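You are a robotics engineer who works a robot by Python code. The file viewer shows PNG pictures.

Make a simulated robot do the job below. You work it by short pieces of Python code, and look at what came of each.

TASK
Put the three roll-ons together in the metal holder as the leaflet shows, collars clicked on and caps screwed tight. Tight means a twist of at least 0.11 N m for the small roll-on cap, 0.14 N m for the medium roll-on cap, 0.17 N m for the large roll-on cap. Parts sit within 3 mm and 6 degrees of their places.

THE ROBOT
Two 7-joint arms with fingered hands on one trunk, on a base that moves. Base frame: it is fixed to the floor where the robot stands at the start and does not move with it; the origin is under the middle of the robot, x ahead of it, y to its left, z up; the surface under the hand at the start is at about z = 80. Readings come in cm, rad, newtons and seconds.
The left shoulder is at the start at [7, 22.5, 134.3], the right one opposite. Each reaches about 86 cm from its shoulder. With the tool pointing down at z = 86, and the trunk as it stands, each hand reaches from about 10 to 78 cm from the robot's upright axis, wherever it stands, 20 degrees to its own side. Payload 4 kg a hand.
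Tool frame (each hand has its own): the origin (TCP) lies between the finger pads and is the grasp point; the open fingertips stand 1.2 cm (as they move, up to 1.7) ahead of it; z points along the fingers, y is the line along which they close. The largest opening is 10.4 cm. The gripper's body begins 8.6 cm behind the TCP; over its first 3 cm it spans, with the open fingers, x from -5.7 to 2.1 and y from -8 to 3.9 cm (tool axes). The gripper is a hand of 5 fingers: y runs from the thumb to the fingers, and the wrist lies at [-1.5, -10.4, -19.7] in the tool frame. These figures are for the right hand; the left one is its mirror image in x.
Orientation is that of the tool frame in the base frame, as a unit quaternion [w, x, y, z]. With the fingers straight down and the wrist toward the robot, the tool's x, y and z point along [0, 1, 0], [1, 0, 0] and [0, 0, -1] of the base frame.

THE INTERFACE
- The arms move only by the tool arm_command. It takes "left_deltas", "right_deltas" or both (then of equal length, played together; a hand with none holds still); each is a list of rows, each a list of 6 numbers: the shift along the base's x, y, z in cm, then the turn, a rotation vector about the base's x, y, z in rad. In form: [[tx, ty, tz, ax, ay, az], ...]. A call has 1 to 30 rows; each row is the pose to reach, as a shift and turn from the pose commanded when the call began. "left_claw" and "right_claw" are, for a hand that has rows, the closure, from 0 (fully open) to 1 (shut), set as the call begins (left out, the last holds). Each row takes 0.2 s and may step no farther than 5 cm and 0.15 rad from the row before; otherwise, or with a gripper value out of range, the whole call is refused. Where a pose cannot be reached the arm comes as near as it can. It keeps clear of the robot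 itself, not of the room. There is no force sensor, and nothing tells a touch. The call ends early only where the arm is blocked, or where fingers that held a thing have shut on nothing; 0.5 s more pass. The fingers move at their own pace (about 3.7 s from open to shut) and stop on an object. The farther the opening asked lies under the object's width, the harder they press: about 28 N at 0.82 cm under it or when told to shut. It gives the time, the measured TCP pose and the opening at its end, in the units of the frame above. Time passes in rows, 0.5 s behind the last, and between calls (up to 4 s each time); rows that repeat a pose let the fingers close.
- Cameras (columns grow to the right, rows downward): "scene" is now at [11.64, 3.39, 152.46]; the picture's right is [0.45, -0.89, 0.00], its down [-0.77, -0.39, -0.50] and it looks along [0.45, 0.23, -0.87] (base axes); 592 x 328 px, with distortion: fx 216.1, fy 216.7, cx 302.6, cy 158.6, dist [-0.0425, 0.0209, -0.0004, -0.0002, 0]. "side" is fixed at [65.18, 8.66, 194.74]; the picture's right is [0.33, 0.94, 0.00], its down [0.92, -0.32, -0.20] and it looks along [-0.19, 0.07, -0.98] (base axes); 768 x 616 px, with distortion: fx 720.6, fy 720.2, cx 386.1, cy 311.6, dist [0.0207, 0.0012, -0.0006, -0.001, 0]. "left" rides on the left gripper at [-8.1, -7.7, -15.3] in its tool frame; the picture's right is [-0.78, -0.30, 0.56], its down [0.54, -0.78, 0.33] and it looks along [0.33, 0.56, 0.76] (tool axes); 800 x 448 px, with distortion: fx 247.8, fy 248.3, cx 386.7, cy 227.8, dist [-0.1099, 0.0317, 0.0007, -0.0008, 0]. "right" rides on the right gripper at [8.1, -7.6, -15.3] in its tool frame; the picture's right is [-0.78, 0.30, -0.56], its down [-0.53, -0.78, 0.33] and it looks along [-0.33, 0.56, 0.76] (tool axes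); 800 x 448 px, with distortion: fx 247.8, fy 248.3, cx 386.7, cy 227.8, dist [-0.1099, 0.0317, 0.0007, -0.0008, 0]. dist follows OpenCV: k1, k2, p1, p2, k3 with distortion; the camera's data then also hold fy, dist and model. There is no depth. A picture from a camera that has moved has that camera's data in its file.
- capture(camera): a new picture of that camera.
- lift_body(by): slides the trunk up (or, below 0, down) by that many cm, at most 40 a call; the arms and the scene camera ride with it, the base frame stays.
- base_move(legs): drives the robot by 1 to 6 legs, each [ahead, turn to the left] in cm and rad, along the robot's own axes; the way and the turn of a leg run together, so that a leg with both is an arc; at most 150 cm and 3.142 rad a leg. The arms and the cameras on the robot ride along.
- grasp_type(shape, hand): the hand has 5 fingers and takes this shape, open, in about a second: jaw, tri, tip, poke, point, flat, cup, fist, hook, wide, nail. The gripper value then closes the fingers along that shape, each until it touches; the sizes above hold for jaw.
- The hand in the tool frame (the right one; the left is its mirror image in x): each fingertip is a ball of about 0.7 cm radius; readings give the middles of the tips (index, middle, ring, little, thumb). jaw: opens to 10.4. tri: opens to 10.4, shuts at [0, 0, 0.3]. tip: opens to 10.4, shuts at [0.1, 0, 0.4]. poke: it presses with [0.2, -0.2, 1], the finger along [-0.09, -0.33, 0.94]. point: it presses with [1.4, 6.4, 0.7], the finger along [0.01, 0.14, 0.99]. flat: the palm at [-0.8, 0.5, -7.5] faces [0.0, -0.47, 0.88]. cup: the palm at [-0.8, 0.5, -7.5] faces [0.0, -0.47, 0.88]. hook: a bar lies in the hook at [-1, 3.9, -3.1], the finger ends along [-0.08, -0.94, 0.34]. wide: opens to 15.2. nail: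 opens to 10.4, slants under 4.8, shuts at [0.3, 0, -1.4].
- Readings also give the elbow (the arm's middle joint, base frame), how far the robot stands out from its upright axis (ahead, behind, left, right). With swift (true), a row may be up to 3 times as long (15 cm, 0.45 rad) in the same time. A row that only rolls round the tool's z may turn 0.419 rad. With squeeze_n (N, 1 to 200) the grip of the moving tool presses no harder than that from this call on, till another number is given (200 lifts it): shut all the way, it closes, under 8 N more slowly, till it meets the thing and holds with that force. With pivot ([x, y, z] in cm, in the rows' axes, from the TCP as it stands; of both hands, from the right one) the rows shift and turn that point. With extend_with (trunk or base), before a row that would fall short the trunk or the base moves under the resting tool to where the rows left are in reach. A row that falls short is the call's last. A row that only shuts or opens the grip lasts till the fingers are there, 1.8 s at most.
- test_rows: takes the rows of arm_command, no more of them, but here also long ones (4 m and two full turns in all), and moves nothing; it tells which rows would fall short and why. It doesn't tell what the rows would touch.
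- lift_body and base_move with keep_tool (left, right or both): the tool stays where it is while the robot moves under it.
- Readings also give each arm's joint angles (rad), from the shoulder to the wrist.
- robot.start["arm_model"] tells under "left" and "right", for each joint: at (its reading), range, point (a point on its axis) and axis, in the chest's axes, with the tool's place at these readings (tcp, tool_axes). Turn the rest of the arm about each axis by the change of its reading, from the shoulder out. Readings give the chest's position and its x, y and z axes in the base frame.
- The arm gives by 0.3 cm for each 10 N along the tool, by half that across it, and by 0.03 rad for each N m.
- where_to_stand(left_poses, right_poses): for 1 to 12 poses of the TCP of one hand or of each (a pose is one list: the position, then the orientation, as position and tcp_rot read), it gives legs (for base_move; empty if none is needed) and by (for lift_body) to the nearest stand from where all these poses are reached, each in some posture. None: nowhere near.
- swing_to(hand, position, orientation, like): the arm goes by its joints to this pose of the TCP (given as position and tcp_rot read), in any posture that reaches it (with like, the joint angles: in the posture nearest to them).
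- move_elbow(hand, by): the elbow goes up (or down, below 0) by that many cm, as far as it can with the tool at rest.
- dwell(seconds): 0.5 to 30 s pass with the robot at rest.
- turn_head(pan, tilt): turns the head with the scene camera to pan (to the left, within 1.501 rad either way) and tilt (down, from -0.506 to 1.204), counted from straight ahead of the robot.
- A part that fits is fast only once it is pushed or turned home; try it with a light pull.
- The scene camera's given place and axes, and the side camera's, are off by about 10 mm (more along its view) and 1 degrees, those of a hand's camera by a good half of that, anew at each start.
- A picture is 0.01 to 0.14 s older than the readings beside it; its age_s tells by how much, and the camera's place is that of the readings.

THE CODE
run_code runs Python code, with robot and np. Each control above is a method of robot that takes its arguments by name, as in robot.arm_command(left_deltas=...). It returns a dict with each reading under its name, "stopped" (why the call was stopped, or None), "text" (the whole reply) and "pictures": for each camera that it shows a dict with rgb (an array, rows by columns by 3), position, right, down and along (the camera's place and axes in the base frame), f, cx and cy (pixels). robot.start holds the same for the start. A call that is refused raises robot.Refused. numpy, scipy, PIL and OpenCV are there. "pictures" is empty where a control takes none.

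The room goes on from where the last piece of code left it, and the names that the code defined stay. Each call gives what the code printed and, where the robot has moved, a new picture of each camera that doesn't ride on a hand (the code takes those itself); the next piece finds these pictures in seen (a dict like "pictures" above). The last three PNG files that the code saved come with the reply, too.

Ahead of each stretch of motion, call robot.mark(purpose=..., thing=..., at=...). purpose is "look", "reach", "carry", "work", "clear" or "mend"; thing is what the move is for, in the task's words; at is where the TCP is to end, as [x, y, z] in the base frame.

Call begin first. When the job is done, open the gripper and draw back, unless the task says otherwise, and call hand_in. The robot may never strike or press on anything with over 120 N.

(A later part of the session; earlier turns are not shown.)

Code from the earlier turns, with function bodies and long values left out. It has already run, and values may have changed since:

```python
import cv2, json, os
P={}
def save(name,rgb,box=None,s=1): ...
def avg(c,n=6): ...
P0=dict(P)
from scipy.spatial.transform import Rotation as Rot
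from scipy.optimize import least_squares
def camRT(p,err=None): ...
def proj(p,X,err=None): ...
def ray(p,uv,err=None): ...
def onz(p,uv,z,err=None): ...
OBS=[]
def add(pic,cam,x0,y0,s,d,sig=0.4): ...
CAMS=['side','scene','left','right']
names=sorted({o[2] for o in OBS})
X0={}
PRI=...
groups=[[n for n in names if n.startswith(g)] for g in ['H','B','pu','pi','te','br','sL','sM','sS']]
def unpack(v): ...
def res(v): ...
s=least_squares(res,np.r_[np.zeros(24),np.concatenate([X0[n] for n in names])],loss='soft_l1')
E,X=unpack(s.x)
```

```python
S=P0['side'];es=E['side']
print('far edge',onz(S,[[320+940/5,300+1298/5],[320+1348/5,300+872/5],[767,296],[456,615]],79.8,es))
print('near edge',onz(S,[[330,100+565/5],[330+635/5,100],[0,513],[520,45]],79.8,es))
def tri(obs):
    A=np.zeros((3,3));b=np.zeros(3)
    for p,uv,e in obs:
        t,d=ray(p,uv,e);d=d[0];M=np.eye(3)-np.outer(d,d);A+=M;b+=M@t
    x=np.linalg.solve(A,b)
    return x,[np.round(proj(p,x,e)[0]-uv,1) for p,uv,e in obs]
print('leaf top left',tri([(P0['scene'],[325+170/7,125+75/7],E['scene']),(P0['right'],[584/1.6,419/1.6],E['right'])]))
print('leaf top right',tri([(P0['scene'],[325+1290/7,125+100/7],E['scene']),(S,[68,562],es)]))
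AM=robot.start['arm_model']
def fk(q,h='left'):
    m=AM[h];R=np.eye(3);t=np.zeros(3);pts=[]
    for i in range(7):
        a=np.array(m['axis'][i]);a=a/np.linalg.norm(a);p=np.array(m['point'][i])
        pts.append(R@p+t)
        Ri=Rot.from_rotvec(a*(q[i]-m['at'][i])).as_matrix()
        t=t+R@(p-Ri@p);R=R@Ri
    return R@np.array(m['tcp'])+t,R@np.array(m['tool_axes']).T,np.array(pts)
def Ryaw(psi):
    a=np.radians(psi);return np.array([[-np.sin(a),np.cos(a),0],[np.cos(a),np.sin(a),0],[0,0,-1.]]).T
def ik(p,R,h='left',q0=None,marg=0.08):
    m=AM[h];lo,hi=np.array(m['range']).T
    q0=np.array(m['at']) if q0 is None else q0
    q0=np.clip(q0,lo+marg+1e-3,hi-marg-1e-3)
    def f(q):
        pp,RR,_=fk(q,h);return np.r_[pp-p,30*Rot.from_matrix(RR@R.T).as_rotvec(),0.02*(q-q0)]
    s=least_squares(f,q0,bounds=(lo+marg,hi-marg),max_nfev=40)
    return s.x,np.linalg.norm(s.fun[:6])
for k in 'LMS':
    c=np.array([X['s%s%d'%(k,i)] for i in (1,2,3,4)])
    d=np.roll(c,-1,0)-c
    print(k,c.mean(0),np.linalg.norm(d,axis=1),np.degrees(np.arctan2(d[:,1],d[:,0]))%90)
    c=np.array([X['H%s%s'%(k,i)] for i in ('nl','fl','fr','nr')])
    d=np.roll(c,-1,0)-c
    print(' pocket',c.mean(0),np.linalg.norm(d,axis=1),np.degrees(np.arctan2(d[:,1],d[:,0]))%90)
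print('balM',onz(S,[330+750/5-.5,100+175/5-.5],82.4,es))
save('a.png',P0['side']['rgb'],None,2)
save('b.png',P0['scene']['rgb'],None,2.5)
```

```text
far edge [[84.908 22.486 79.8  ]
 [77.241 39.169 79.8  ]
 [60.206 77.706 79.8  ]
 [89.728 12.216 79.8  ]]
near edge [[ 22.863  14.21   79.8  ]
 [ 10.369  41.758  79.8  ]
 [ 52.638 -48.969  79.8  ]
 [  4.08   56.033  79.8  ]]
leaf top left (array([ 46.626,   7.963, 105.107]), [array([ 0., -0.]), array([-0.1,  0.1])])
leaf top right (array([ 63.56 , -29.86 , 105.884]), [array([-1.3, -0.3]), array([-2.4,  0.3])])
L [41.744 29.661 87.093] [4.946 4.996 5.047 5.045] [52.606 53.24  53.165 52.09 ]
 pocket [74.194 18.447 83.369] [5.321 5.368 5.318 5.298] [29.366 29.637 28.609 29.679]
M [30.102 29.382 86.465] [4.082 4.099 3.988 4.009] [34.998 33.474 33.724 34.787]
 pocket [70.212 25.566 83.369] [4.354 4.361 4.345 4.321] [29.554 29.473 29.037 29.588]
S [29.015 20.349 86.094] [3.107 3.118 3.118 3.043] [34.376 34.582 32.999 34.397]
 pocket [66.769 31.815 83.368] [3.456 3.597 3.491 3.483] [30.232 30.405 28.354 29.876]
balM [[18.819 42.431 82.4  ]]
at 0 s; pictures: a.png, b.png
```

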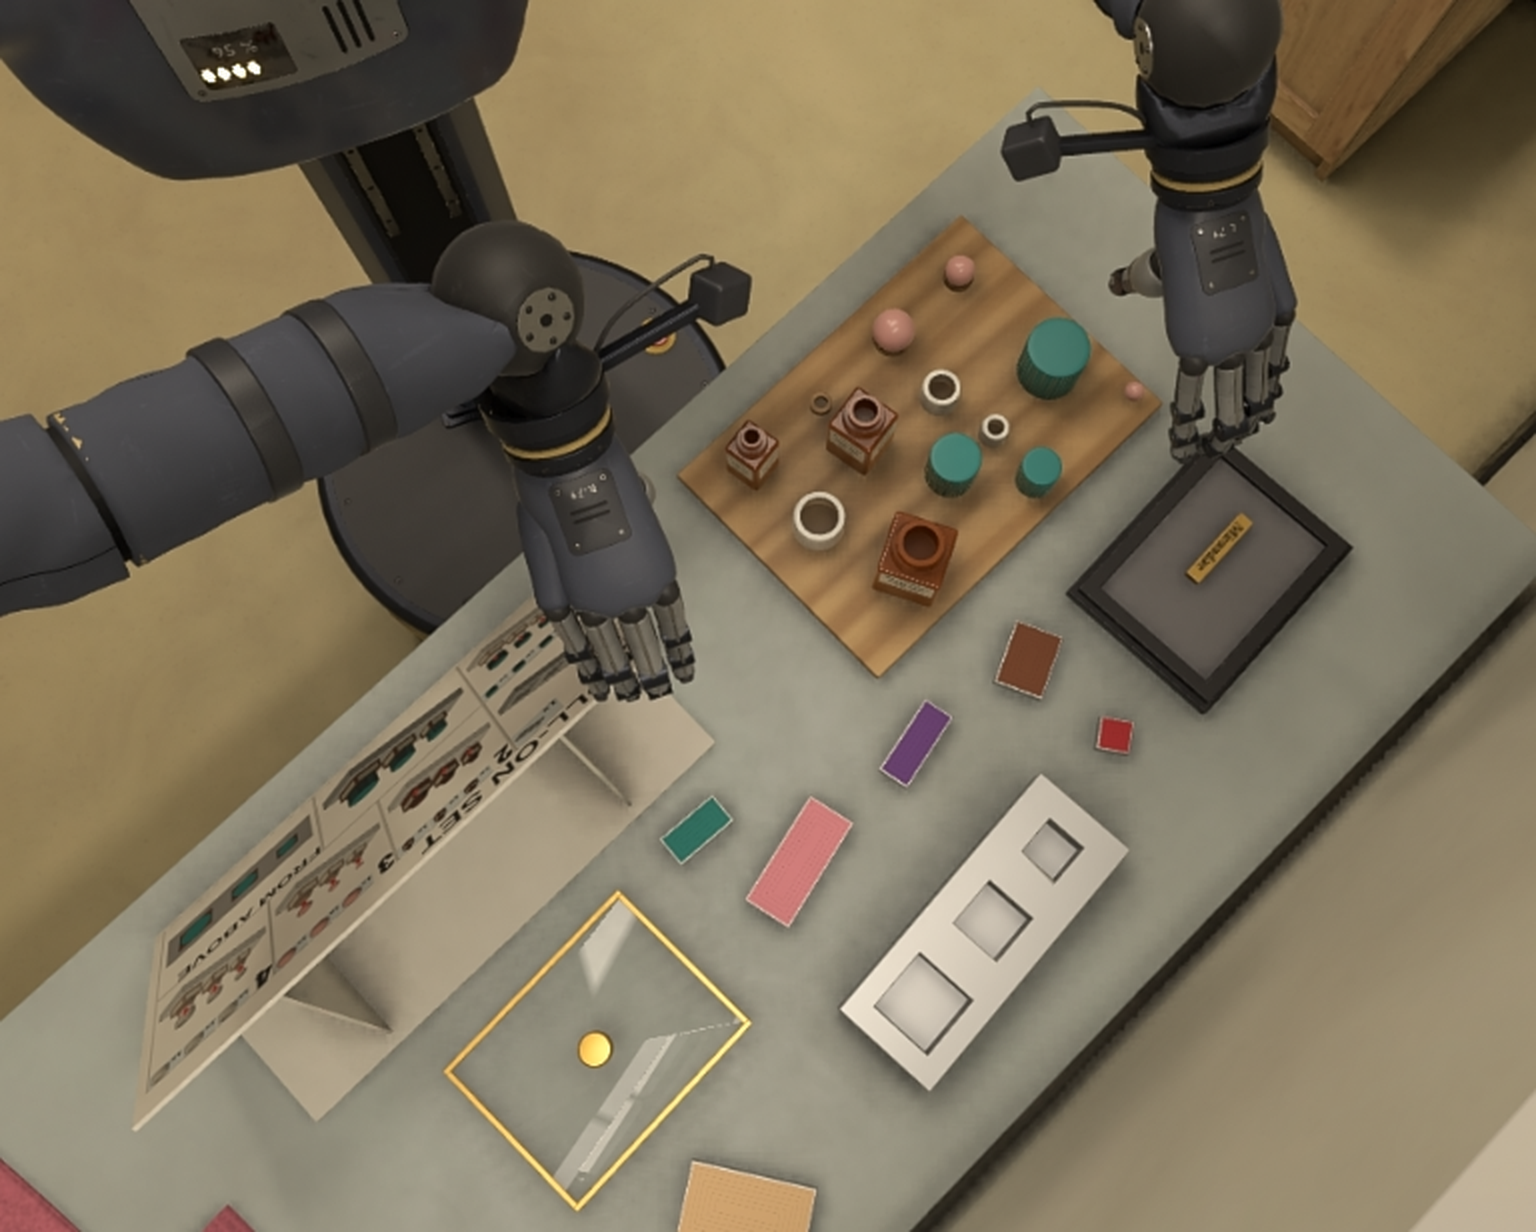

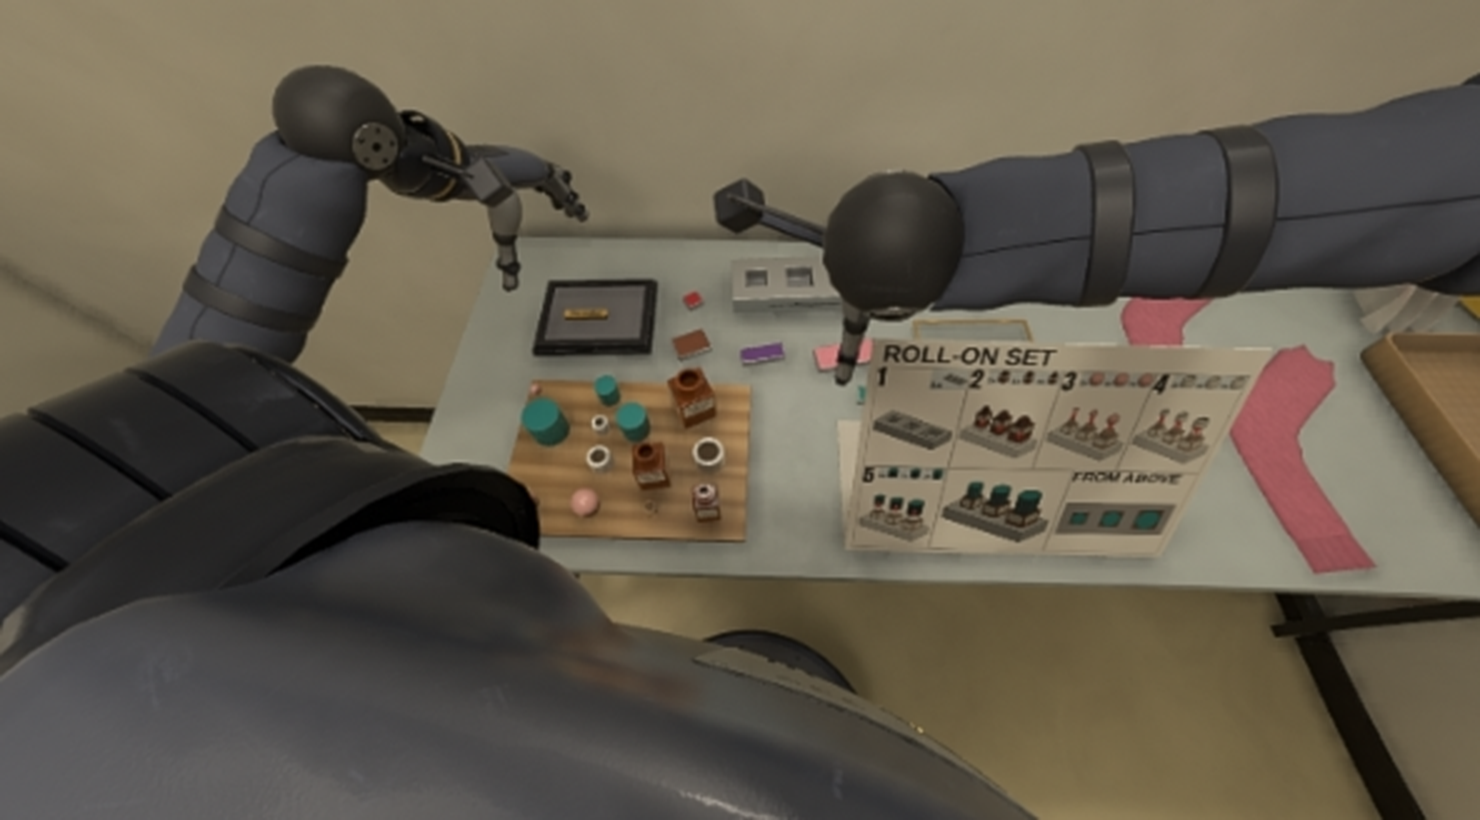

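```python
cmdP=np.array([39.97,43.95,109.3]); cmdR=Ryaw(0)
def rows_for(poses,P0_=None,R0_=None):
    P0_=cmdP if P0_ is None else P0_; R0_=cmdR if R0_ is None else R0_
    return [list(map(float,np.r_[np.array(p)-P0_,Rot.from_matrix(R@R0_.T).as_rotvec()])) for p,R in poses]
def hyp(stand,pl):
    x,y,h,l=stand;Rz=Rot.from_euler('z',-h,degrees=True).as_matrix()
    return [(Rz@(np.array(p[:3])-[x,y,l]),Ryaw(p[3]-h)) for p in pl]
seq=[(29,20.3,97,34),(29,20.3,85,34),(29,20.3,97,34),(50,30,98,30),(74.2,18.4,98,29),(74.2,18.4,87,29),(74.2,18.4,93,80),(74.2,18.4,93,-60),(50,30,98,0),(18.8,42.4,95,0),(18.8,42.4,82.5,0),(22.2,35.2,83,0)]
for st in [(0,0,0,0),(10,0,0,0)]:
    r=robot.test_rows(left_deltas=rows_for(hyp(st,seq)))
    print(st,r)
```

```text
(0, 0, 0, 0) {'stopped': None, 'text': 'left hand would fall short: row 1, 2, 3, 7, 8 (row 1: joint 4 at its end (1 is at the shoulder); short by 17.5 cm and 0.367 rad; another posture of the arm reaches the last pose; with extend_with the robot looks for a place from which the rows are in reach)\nleft fingertips at the last pose, as now bent (base frame): [[28.0, 34.6, 82.7], [28.1, 36.3, 82.6], [28.2, 38.0, 83.0], [27.9, 39.5, 84.9], [16.3, 35.2, 82.8]]', 'left hand would fall short': 'row 1, 2, 3, 7, 8 (row 1: joint 4 at its end (1 is at the shoulder); short by 17.5 cm and 0.367 rad; another posture of the arm reaches the last pose; with extend_with the robot looks for a place from which the rows are in reach)', 'left fingertips at the last pose, as now bent (base frame)': [[28.0, 34.6, 82.7], [28.1, 36.3, 82.6], [28.2, 38.0, 83.0], [27.9, 39.5, 84.9], [16.3, 35.2, 82.8]], 'pictures': {}}
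(10, 0, 0, 0) {'stopped': None, 'text': 'left hand would fall short: row 1, 2, 3, 4 (row 1: joint 4 at its end (1 is at the shoulder); short by 24.4 cm and 0.419 rad; another posture of the arm reaches the last pose; with extend_with the robot looks for a place from which the rows are in reach)\nleft fingertips at the last pose, as now bent (base frame): [[18.0, 34.6, 82.7], [18.1, 36.3, 82.6], [18.2, 38.0, 83.0], [17.9, 39.5, 84.9], [6.3, 35.2, 82.8]]', 'left hand would fall short': 'row 1, 2, 3, 4 (row 1: joint 4 at its end (1 is at the shoulder); short by 24.4 cm and 0.419 rad; another posture of the arm reaches the last pose; with extend_with the robot looks for a place from which the rows are in reach)', 'left fingertips at the last pose, as now bent (base frame)': [[18.0, 34.6, 82.7], [18.1, 36.3, 82.6], [18.2, 38.0, 83.0], [17.9, 39.5, 84.9], [6.3, 35.2, 82.8]], 'pictures': {}}
at 0 s; pictures: scene, side
```

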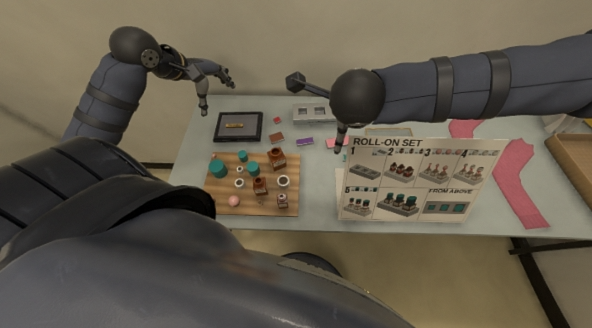

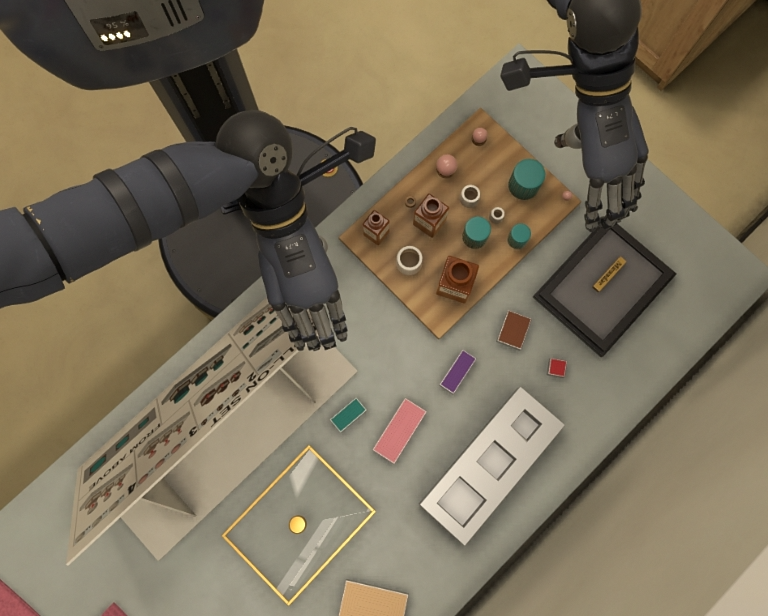

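```python
import time
def test(st,seq):
    poses=[(np.array([48,40,98.]),Ryaw(0))]+hyp(st,seq)
    r=robot.test_rows(left_deltas=rows_for(poses))
    return r.get('left hand would fall short')
seqA=[(50,30,96,30),(29,20.3,95,34),(29,20.3,85,34),(30,29.4,95,34),(41.7,29.7,95,53),(41.7,29.7,86,53),(18.8,42.4,92,20),(18.8,42.4,82.5,20),(22.2,35.2,83,20),(22.2,35.2,92,20),(33.6,52.6,82,25)]
seqB=[(55,30,98,30),(74.2,18.4,99,29),(74.2,18.4,86,29),(74.2,18.4,93,50),(74.2,18.4,93,70),(74.2,18.4,93,90),(74.2,18.4,93,0),(74.2,18.4,93,-30),(74.2,18.4,93,-50),(74.2,18.4,93,-70)]
seqC=[(55,30,98,30),(66.8,31.8,99,29),(66.8,31.8,85,29),(66.8,31.8,91,50),(66.8,31.8,91,70),(66.8,31.8,91,90),(66.8,31.8,91,0),(66.8,31.8,91,-30),(66.8,31.8,91,-50),(66.8,31.8,91,-70)]
t=time.time()
for st in [(0,0,0,0),(8,0,0,0),(0,0,-25,0),(0,0,-35,0),(3,-8,-20,0),(10,-15,0,0),(5,-12,-15,0)]:
    print(st)
    for sq in (seqA,seqB,seqC): print('   ',str(test(st,sq))[:170])
print(time.time()-t)
```

```text
(0, 0, 0, 0)
    row 5 (row 5: joint 4 at its end (1 is at the shoulder); short by 0.5 cm and 0.0 rad; another posture of the arm reaches the last pose; with extend_with the robot looks f
    row 6, 7, 8, 10, 11 (row 6: the arm is stretched; short by 0.1 cm and 0.314 rad; no clear posture reaches the last pose from here; it does with the base 10.0 cm ahead and
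    row 11 (row 11: the arm is stretched; short by 0.1 cm and 0.122 rad; the last pose is in reach with the trunk moved by -5.0 cm; with extend_with the robot looks for a pla
(8, 0, 0, 0)
    row 3, 5, 6 (row 3: joint 4 at its end (1 is at the shoulder); short by 10.2 cm and 0.035 rad; another posture of the arm reaches the last pose; with extend_with the robo
    None
    None
(0, 0, -25, 0)
    row 3, 4, 5, 6, 8, 9, 12 (row 3: joint 4 at its end (1 is at the shoulder); short by 11.2 cm and 0.035 rad; another posture of the arm reaches the last pose; with extend_
    None
    None
(0, 0, -35, 0)
    row 3, 4, 5, 6, 8, 9, 10, 11, 12 (row 3: joint 4 at its end (1 is at the shoulder); short by 12.6 cm and 0.052 rad; another posture of the arm reaches the last pose; with
    None
    None
(3, -8, -20, 0)
    row 3 (row 3: joint 4 at its end (1 is at the shoulder); short by 9.2 cm and 0.035 rad; another posture of the arm reaches the last pose; with extend_with the robot looks
    None
    None
(10, -15, 0, 0)
    row 3 (row 3: joint 4 at its end (1 is at the shoulder); short by 5.9 cm and 0.017 rad; another posture of the arm reaches the last pose; with extend_with the robot looks
    None
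    None
(5, -12, -15, 0)
    row 3 (row 3: joint 4 at its end (1 is at the shoulder); short by 7.1 cm and 0.017 rad; another posture of the arm reaches the last pose; with extend_with the robot looks
    None
    None
8.956629276275635
at 0 s; pictures: scene, side
```

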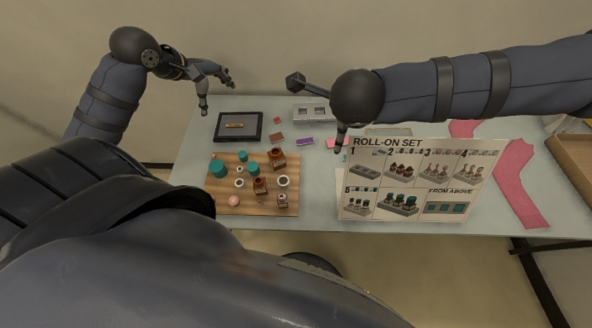

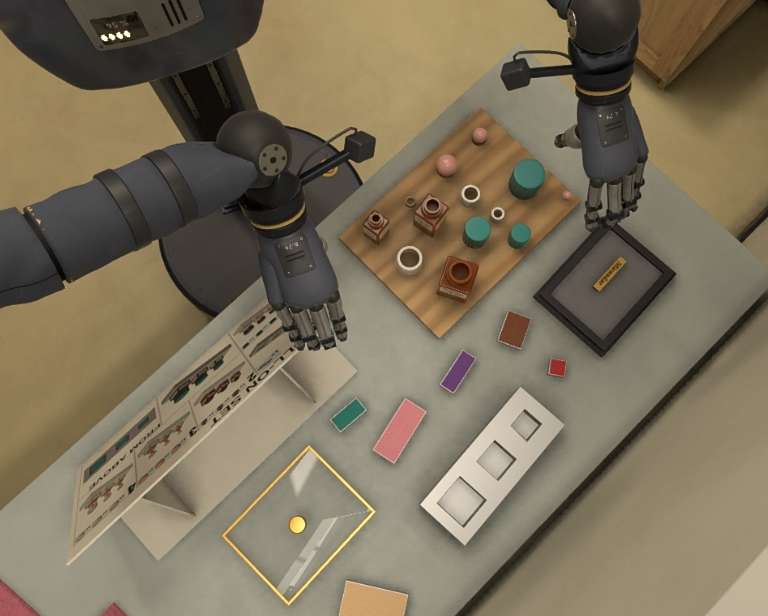

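```python
q=np.array(AM['left']['at'])
for q4 in [0.035,0.2,0.3,0.5,1,2,2.4,2.513]:
    q[3]=q4;_,_,pts=fk(q);print(q4,np.linalg.norm(pts[5]-pts[1]))
def sw(p,psi,st=(0,0,0,0)):
    w=np.array(p)+Ryaw(psi)@np.array([1.5,-10.4,-19.7])
    s=np.array([st[0],st[1],134.3+st[3]])+Rot.from_euler('z',st[2],degrees=True).apply([7,22.5,0])
    return np.linalg.norm(w-s)
for st in [(0,0,0,0),(0,0,0,3),(4,0,0,5),(8,0,0,0),(8,0,0,4),(8,0,0,8),(10,0,0,9)]:
    print(st,np.array([sw(p[:3],p[3],st) for p in [(29,20.3,95,34),(30,29.4,95,34),(22.2,35.2,90,20),(18.8,42.4,90,20),(28.4,37,90,0),(35,35.6,92,60),(74.2,18.4,86,29),(74.2,18.4,93,80),(74.2,18.4,93,-60)]]))
# top-view map
def ortho(p,err,z,cx,cy,w,h,ppc=30,psi=0):
    a=np.radians(psi);f=np.array([np.cos(a),np.sin(a)]);l=np.array([-np.sin(a),np.cos(a)])
    jj,ii=np.meshgrid(np.arange(int(w*ppc)),np.arange(int(h*ppc)))
    xy=np.array([cx,cy])+((h/2-(ii+.5)/ppc)[...,None]*f)+((w/2-(jj+.5)/ppc)[...,None]*l)
    uv=proj(p,np.c_[xy.reshape(-1,2),np.full(xy.size//2,z)],err).reshape(*ii.shape,2).astype(np.float32)
    return cv2.remap(p['rgb'],uv[...,0],uv[...,1],cv2.INTER_CUBIC)
save('a.png',ortho(S,es,81,32,35,50,44,24))
save('b.png',P0['left']['rgb'],(260,170,460,400),6)
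```

```text
0.035 64.06029091833055
0.2 64.08027897205007
0.3 63.88033782411201
0.5 63.002823374360375
1 58.09254164266412
2 37.98528235674833
2.4 26.98644603315465
2.513 23.668978908968807
(0, 0, 0, 0) [24.233 23.935 27.215 30.374 31.339 31.568 64.586 68.922 67.122]
(0, 0, 0, 3) [26.718 26.448 29.954 32.851 33.746 33.78  65.969 69.92  68.146]
(4, 0, 0, 5) [26.906 26.487 31.438 34.605 34.368 33.038 63.556 67.051 65.238]
(8, 0, 0, 0) [21.228 20.5   26.945 31.022 29.498 26.767 57.596 61.576 59.637]
(8, 0, 0, 4) [24.968 24.353 30.64  34.281 32.908 30.221 59.684 63.09  61.199]
(8, 0, 0, 8) [28.779 28.246 34.404 37.683 36.438 33.795 61.959 64.816 62.977]
(10, 0, 0, 9) [29.5   28.912 35.583 38.937 37.228 33.975 60.989 63.574 61.718]
at 0 s; pictures: a.png, b.png
```

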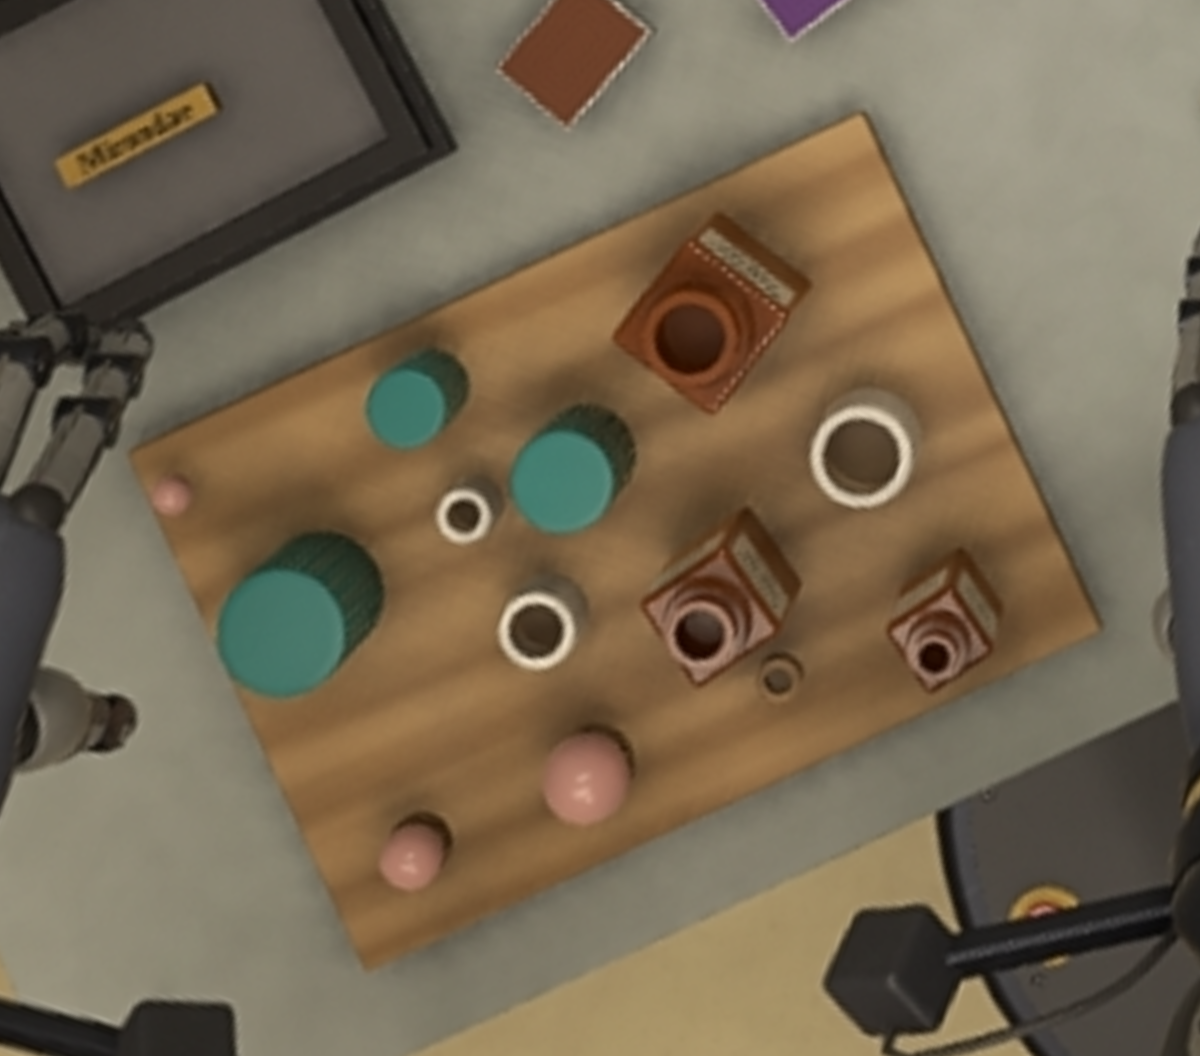

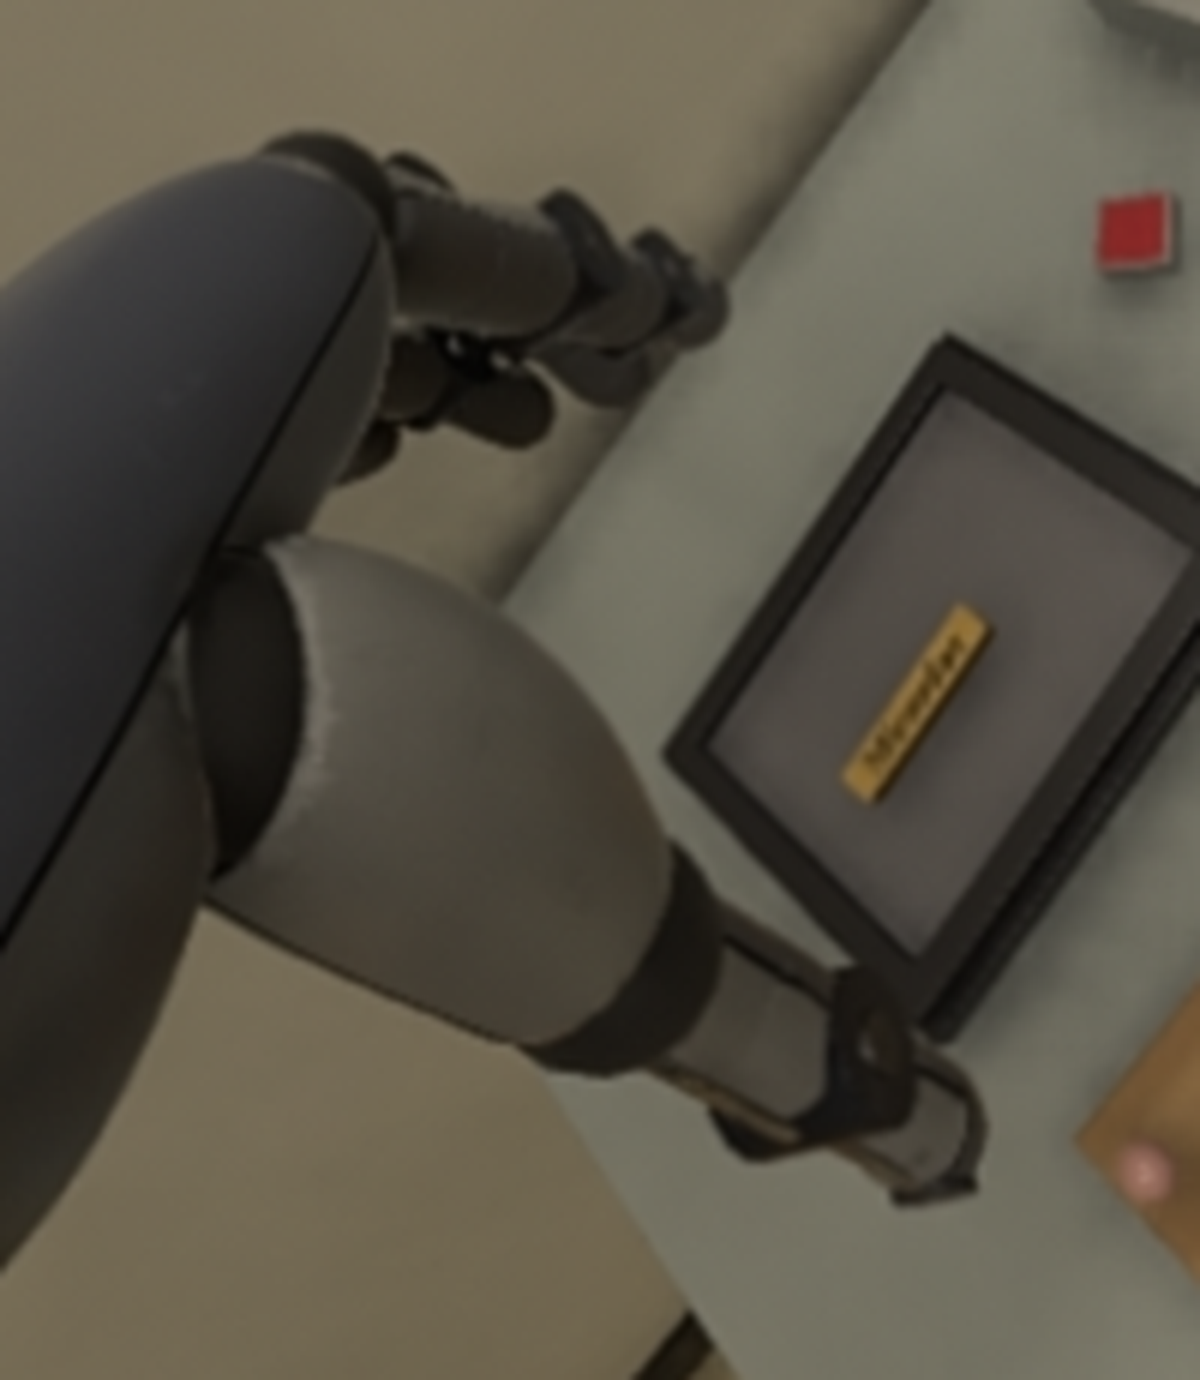

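```python
for st in [(10,0,0,7),(9,0,0,6),(11,0,0,8)]:
    print(st,np.array([sw(p[:3],p[3],st) for p in [(29,20.3,95,34),(30,29.4,95,34),(22.2,35.2,90,20),(18.8,42.4,90,20),(28.4,37,90,0),(35,35.6,92,60),(74.2,18.4,86,29),(74.2,18.4,93,80),(74.2,18.4,93,-60)]]))
    for sq in (seqA,seqB,seqC): print('   ',str(test(st,sq))[:170])
print(robot.test_rows(right_deltas=[[-2,-42,0,0,0,0]])['text'])
Sc=P0['scene']
print('leg foot',onz(Sc,[[1400/2.5,810/2.5],[1300/2.5,600/2.5]],0,E['scene']),onz(Sc,[[1275/2.5,630/2.5],[1478/2.5,610/2.5]],0,E['scene']))
print('base rim',onz(S,[[160,245],[362,185],[210,316],[290,127]],25,es))
```

```text
(10, 0, 0, 7) [27.566 26.935 33.701 37.225 35.434 32.123 59.776 62.636 60.752]
    None
    None
    None
(9, 0, 0, 6) [26.716 26.103 32.625 36.16  34.588 31.586 59.99  63.055 61.173]
    None
    row 7 (row 7: the arm would meet the other arm; short by 0.1 cm and 0.227 rad; another posture of the arm reaches the last pose; with extend_with the robot looks for a pl
    None
(11, 0, 0, 8) [28.46  27.814 34.802 38.313 36.315 32.712 59.596 62.247 60.36 ]
    None
    row 7 (row 7: the arm would meet the other arm; short by 0.0 cm and 0.07 rad; another posture of the arm reaches the last pose; with extend_with the robot looks for a pla
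    None
every row is in reach
right fingertips at the last pose, as now bent (base frame): [[47.1, -33.0, 111.3], [47.2, -34.7, 111.2], [47.2, -36.4, 111.6], [47.0, -37.9, 113.5], [35.4, -33.6, 111.4]]
leg foot [[  57.425 -133.909    0.   ]
 [  97.601 -116.849    0.   ]] [[  86.325 -110.848    0.   ]
 [ 115.409 -156.614    0.   ]]
base rim [[ -3.    -25.64   25.   ]
 [ -1.659  26.426  25.   ]
 [ 18.192 -19.065  25.   ]
 [-22.555  14.098  25.   ]]
at 0 s; pictures: scene, side
```

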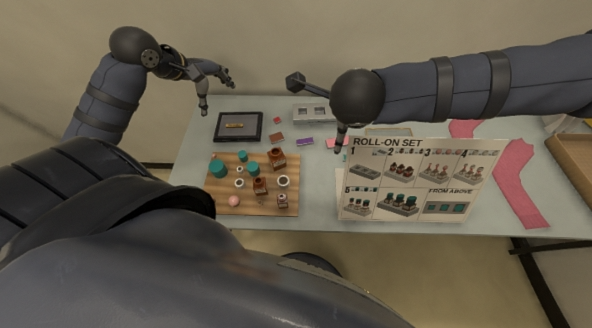

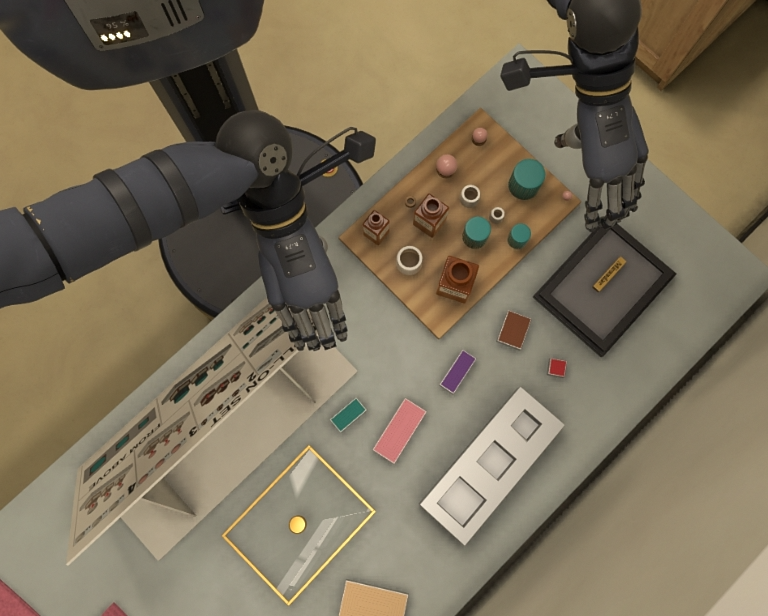

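```python
SH={}   # snapshots
def snap(tag,cams=('left','side'),n=5):
    SH[tag]={c:avg(c,n) for c in cams}; return SH[tag]
SH['0']=P0
robot.mark(purpose='reach',thing='large roll-on bottle',at=[50,44,116.3])
r=robot.lift_body(by=7); print(r['text'])
snap('1',CAMS)
r=robot.base_move(legs=[[10,0]]); print(r['text'])
snap('2',CAMS)
save('a.png',SH['2']['left']['rgb'],None,1.8)
save('b.png',SH['2']['right']['rgb'],None,1.8)
save('c.png',SH['2']['side']['rgb'],(330,100,590,345),4)
```

```text
time: 1.4
left_position: [39.97, 43.91, 116.13]
left_tcp_rot: [0.0, 0.707, 0.707, 0.0]
left_finger_gap: 10.33
left_shape: jaw
left_fingertips: [[-0.62, 5.83, 0.28], [1.04, 5.97, 0.41], [2.78, 6.01, -0.01], [4.29, 5.67, -1.97], [-0.11, -5.91, 0.18]]
left_joint angles: [-0.309, 0.867, 0.611, 2.201, 0.99, -1.456, 0.15]
left_elbow: [2.22, 48.24, 121.32]
right_position: [43.22, 8.47, 118.58]
right_tcp_rot: [0.001, 0.707, 0.707, 0.0]
right_finger_gap: 10.36
right_shape: jaw
right_fingertips: [[0.63, 5.78, 0.37], [-1.06, 5.91, 0.33], [-2.74, 6.0, 0.05], [-4.35, 5.68, -1.88], [0.07, -5.89, 0.17]]
right_joint angles: [1.773, 0.044, -1.833, 1.951, -2.086, 1.496, -1.155]
right_elbow: [39.33, -22.27, 147.36]
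trunk travel left (down, up): [-90.8, 3.2]
robot x, y, heading: [0.09, 0.12, 0.004]
stands out: [50.9, 27.0, 55.7, 30.8]
chest position: [0.03, 0.08, 141.25]
chest axes: [[1.0, 0.0, -0.0001], [0.0, 1.0, -0.0001], [0.0001, 0.0001, 1.0]]
head pan, tilt: [0.469, 1.047]
time: 3.2
left_position: [50.3, 44.1, 116.19]
left_tcp_rot: [-0.002, 0.708, 0.707, -0.001]
left_finger_gap: 10.36
left_shape: jaw
left_fingertips: [[-0.62, 5.83, 0.28], [1.04, 5.97, 0.41], [2.78, 6.01, -0.01], [4.29, 5.67, -1.97], [-0.11, -5.91, 0.18]]
left_joint angles: [-0.307, 0.869, 0.611, 2.201, 0.99, -1.457, 0.152]
left_elbow: [12.39, 48.76, 121.45]
right_position: [53.53, 8.48, 118.44]
right_tcp_rot: [-0.001, 0.706, 0.708, -0.002]
right_finger_gap: 10.36
right_shape: jaw
right_fingertips: [[0.63, 5.78, 0.37], [-1.06, 5.91, 0.33], [-2.74, 6.0, 0.05], [-4.35, 5.68, -1.88], [0.07, -5.89, 0.17]]
right_joint angles: [1.775, 0.045, -1.831, 1.95, -2.084, 1.496, -1.159]
right_elbow: [49.52, -22.16, 147.45]
trunk travel left (down, up): [-90.8, 3.2]
robot x, y, heading: [9.99, -0.03, 0.003]
stands out: [51.2, 27.0, 55.8, 30.8]
chest position: [10.35, -0.02, 141.33]
chest axes: [[1.0, 0.0014, -0.0022], [-0.0014, 1.0, -0.0003], [0.0022, 0.0003, 1.0]]
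head pan, tilt: [0.469, 1.047]
at 3 s; pictures: scene, side, a.png, b.png, c.png
```

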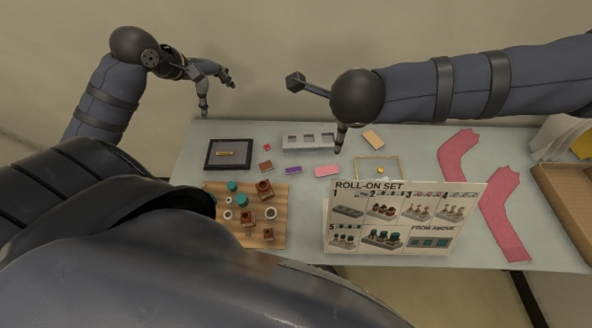

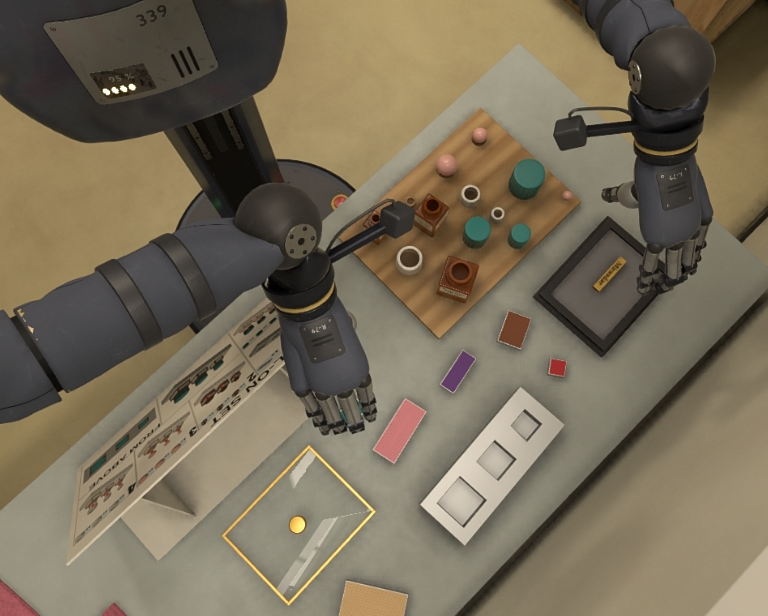

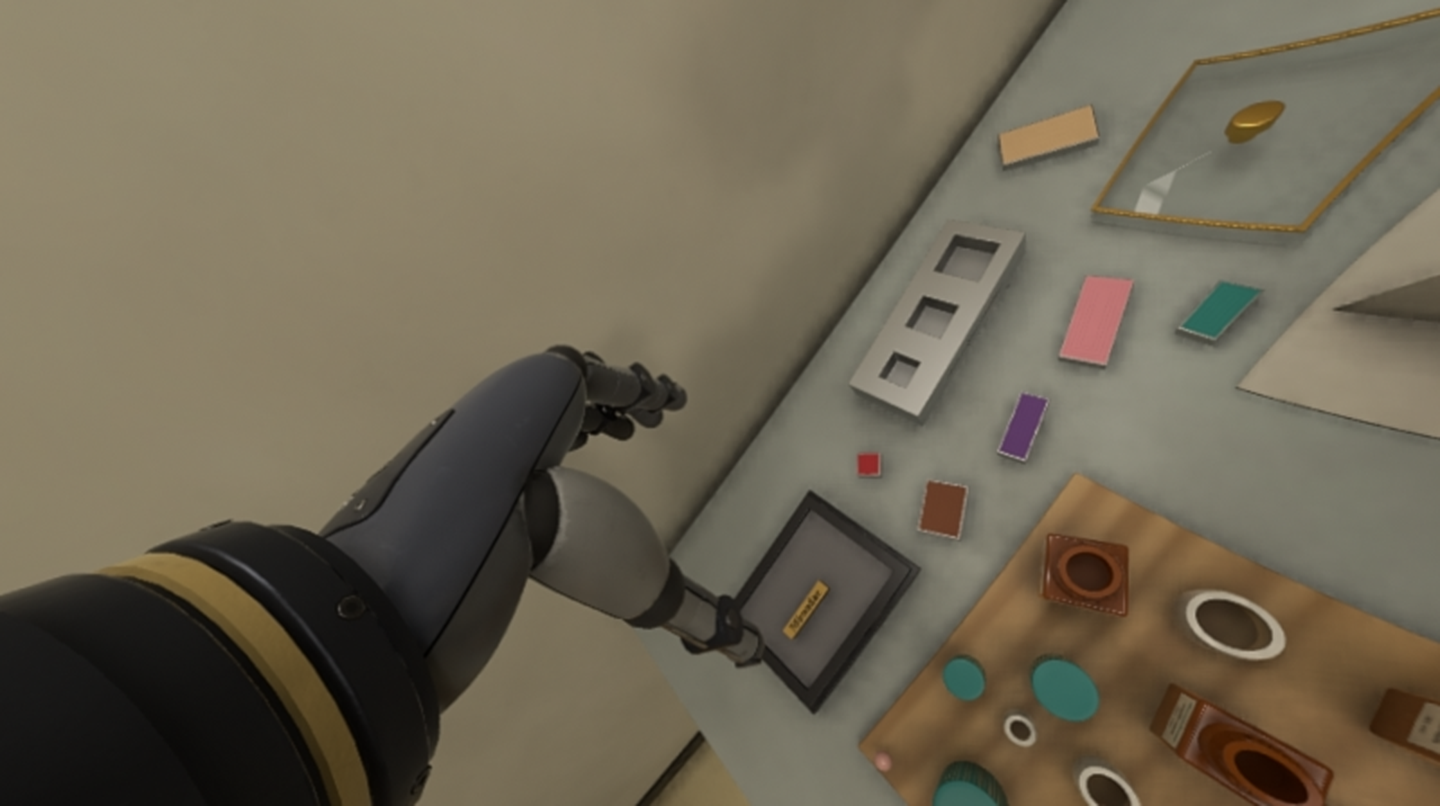

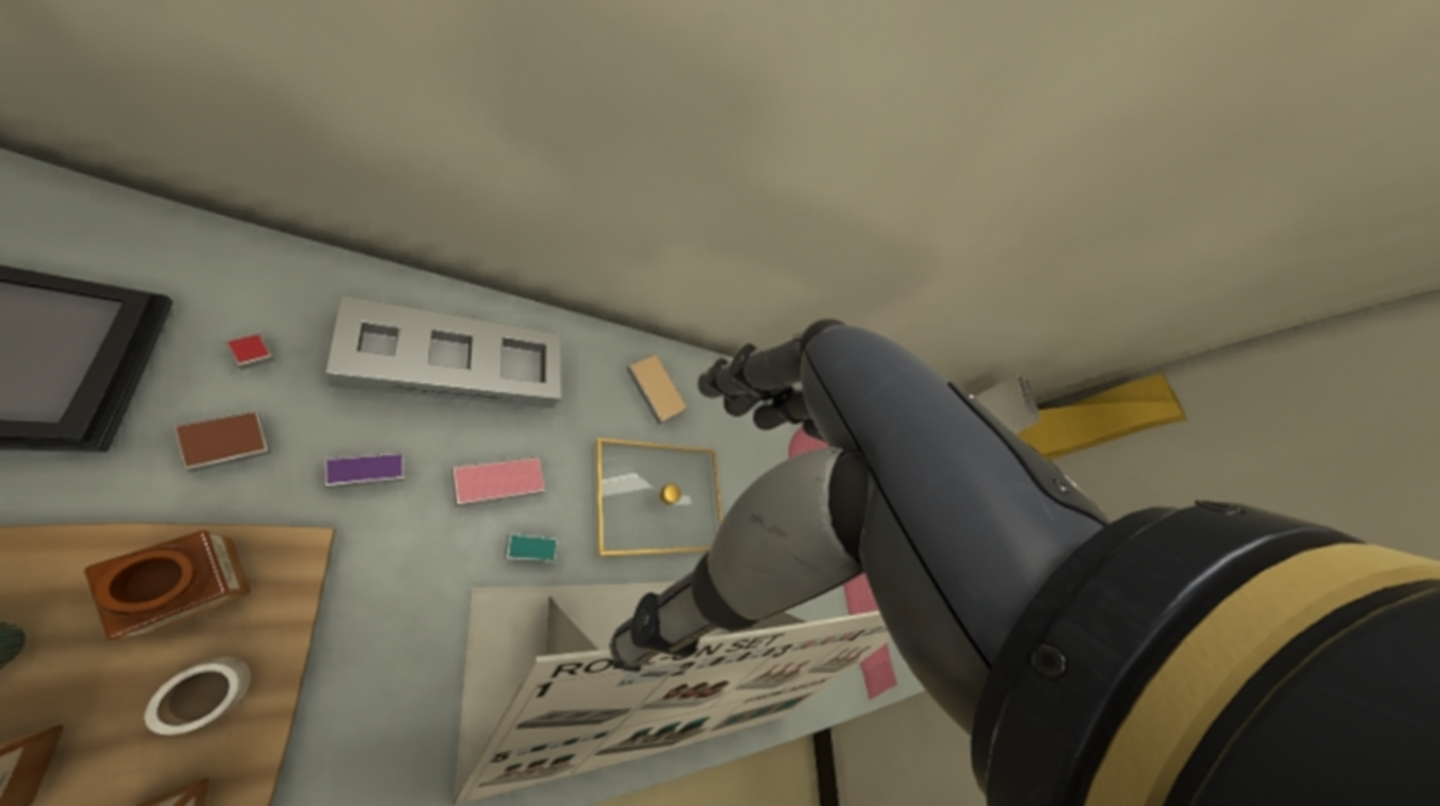

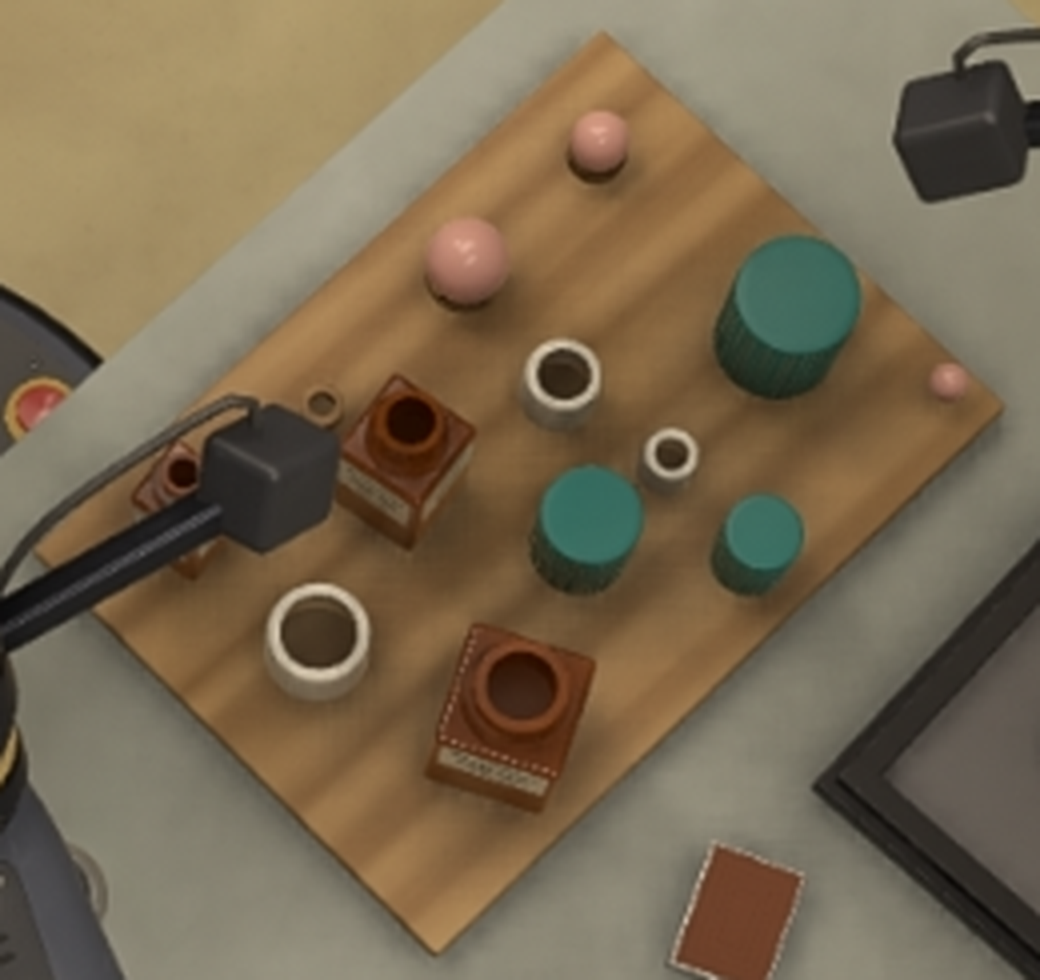

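```python
def quatR(q): return Rot.from_quat([q[1],q[2],q[3],q[0]]).as_matrix()
Rt0=np.array(AM['left']['tool_axes']).T; u_,_,v_=np.linalg.svd(Rt0); Rt0=u_@v_
Rc0,tc0=camRT(P0['left'])
R_tc=Rt0.T@Rc0; t_tc=np.array([-8.11,-7.68,-15.26])
def tcp_of(p):
    Rc,tc=camRT(p); Rt=Rc@R_tc.T; return tc-Rt@t_tc,Rt
def yaw_of(R): return np.degrees(np.arctan2(R[1,1],R[0,1]))
print(tcp_of(SH['2']['left']))
from scipy.interpolate import PchipInterpolator
LOG=[]
def path(wps,v=3.5,w=0.13,ease=(True,True),n=None):
    """smooth path through way points [(pos,R)] from the commanded pose"""
    pts=np.array([np.zeros(6)]+rows_for(wps))
    d=np.diff(pts,axis=0);L=np.maximum(np.linalg.norm(d[:,:3],axis=1)/v,np.linalg.norm(d[:,3:],axis=1)/w)+1e-6
    f=PchipInterpolator(np.r_[0,np.cumsum(L)],pts);ss=np.linspace(0,L.sum(),600);Q=f(ss)
    d=np.diff(Q,axis=0);l=np.r_[0,np.cumsum(np.maximum(np.linalg.norm(d[:,:3],axis=1)/v,np.linalg.norm(d[:,3:],axis=1)/w)+1e-9)]
    for k in range(n or 1,31):
        st=np.ones(k);i=np.arange(k)
        if ease[0]: st=np.minimum(st,(i+1)/3)
        if ease[1]: st=np.minimum(st,(k-i)/3.5)
        if st.sum()>=l[-1]: break
    else: raise ValueError('too long')
    s=np.cumsum(st)/st.sum()*l[-1]
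    return f(np.interp(s,l,ss)).tolist()
def send(rows,claw=None,sq=None,quiet=False,**kw):
    global cmdP,cmdR,last
    if claw is not None: kw['left_claw']=float(claw)
    if sq is not None: kw['squeeze_n']=sq
    r=robot.arm_command(left_deltas=rows,**kw); last=r
    cmdP=cmdP+np.array(rows[-1][:3]); cmdR=Rot.from_rotvec(rows[-1][3:]).as_matrix()@cmdR
    LOG.append((cmdP.copy(),cmdR.copy(),{k:v for k,v in r.items() if k!='pictures'}))
    extra={k:v for k,v in r.items() if k not in robot.start}
    if not quiet or r['stopped'] or extra:
        print('t',r['time'],'stopped',r['stopped'],extra,'cmd',cmdP,round(yaw_of(cmdR),1),'read',r['left_position'],'gap',r['left_finger_gap'],'\n  tips',r['left_fingertips'],'\n  q',r['left_joint angles'],'elbow',r['left_elbow'],'chest',r['chest position'])
    if r['stopped']: raise RuntimeError(r['stopped'])
    return r
def W(x,y,z,psi): return (np.array([x,y,z],float),Ryaw(psi))
def go(wps,claw=None,sq=None,v=3.5,w=0.13,n=None,hold=0,**kw):
    rows=path(wps,v,w,n=n); rows+= [rows[-1]]*hold
    return send(rows,claw,sq,**kw)
def gap2claw(g): return float(np.clip(1-g/10.4,0,1))
def where(tag):
    p,R=tcp_of(SH[tag]['left']); print('tcp',p,'yaw %.2f'%yaw_of(R),'z axis',R[:,2],'off cmd',p-cmdP); return p,R
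cmdP,cmdR=tcp_of(SH['2']['left'])
robot.mark(purpose='reach',thing='large roll-on bottle',at=[41.9,29.5,86])
r=robot.grasp_type(shape='tri',hand='left'); print(r['left_fingertips'],r['left_finger_gap'])
rows=path([W(47,37,103,25),W(41.94,29.51,94,52.8)],n=18)
k=len(rows); s=(1-np.cos(np.pi*np.minimum(1,(np.arange(k)+1)/(k-2))))/2
rr=[[-8*a,-42*a,0,0,0,0] for a in s]
print(k,robot.test_rows(left_deltas=rows,right_deltas=rr)['text'])
```

```text
(array([ 50.177,  44.019, 116.154]), array([[-0.001,  1.   , -0.004],
       [ 1.   ,  0.001,  0.002],
       [ 0.002, -0.004, -1.   ]]))
[[-0.98, 5.79, 0.31], [0.85, 5.94, 0.36], [2.47, -0.71, -4.92], [3.66, -0.95, -5.4], [-0.11, -5.91, 0.18]] 10.18
18 right hand would fall short: row 9, 10, 11, 12, 13, 14, 15, 16, 17, 18 (row 9: joint 4 at its end (1 is at the shoulder); short by 4.2 cm and 0.0 rad; the last pose is in reach with the trunk moved by -15.0 cm; with extend_with the robot looks for a place from which the rows are in reach)
left fingertips at the last pose, as now bent (base frame): [[46.0, 33.6, 93.9], [44.6, 34.7, 93.8], [39.3, 30.4, 99.2], [38.3, 31.0, 99.7], [38.2, 24.8, 93.9]]
right fingertips at the last pose, as now bent (base frame): [[51.1, -32.9, 118.3], [51.2, -34.6, 118.2], [51.2, -36.3, 118.6], [51.1, -37.8, 120.5], [39.4, -33.5, 118.4]]
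at 4 s; pictures: scene, side
```

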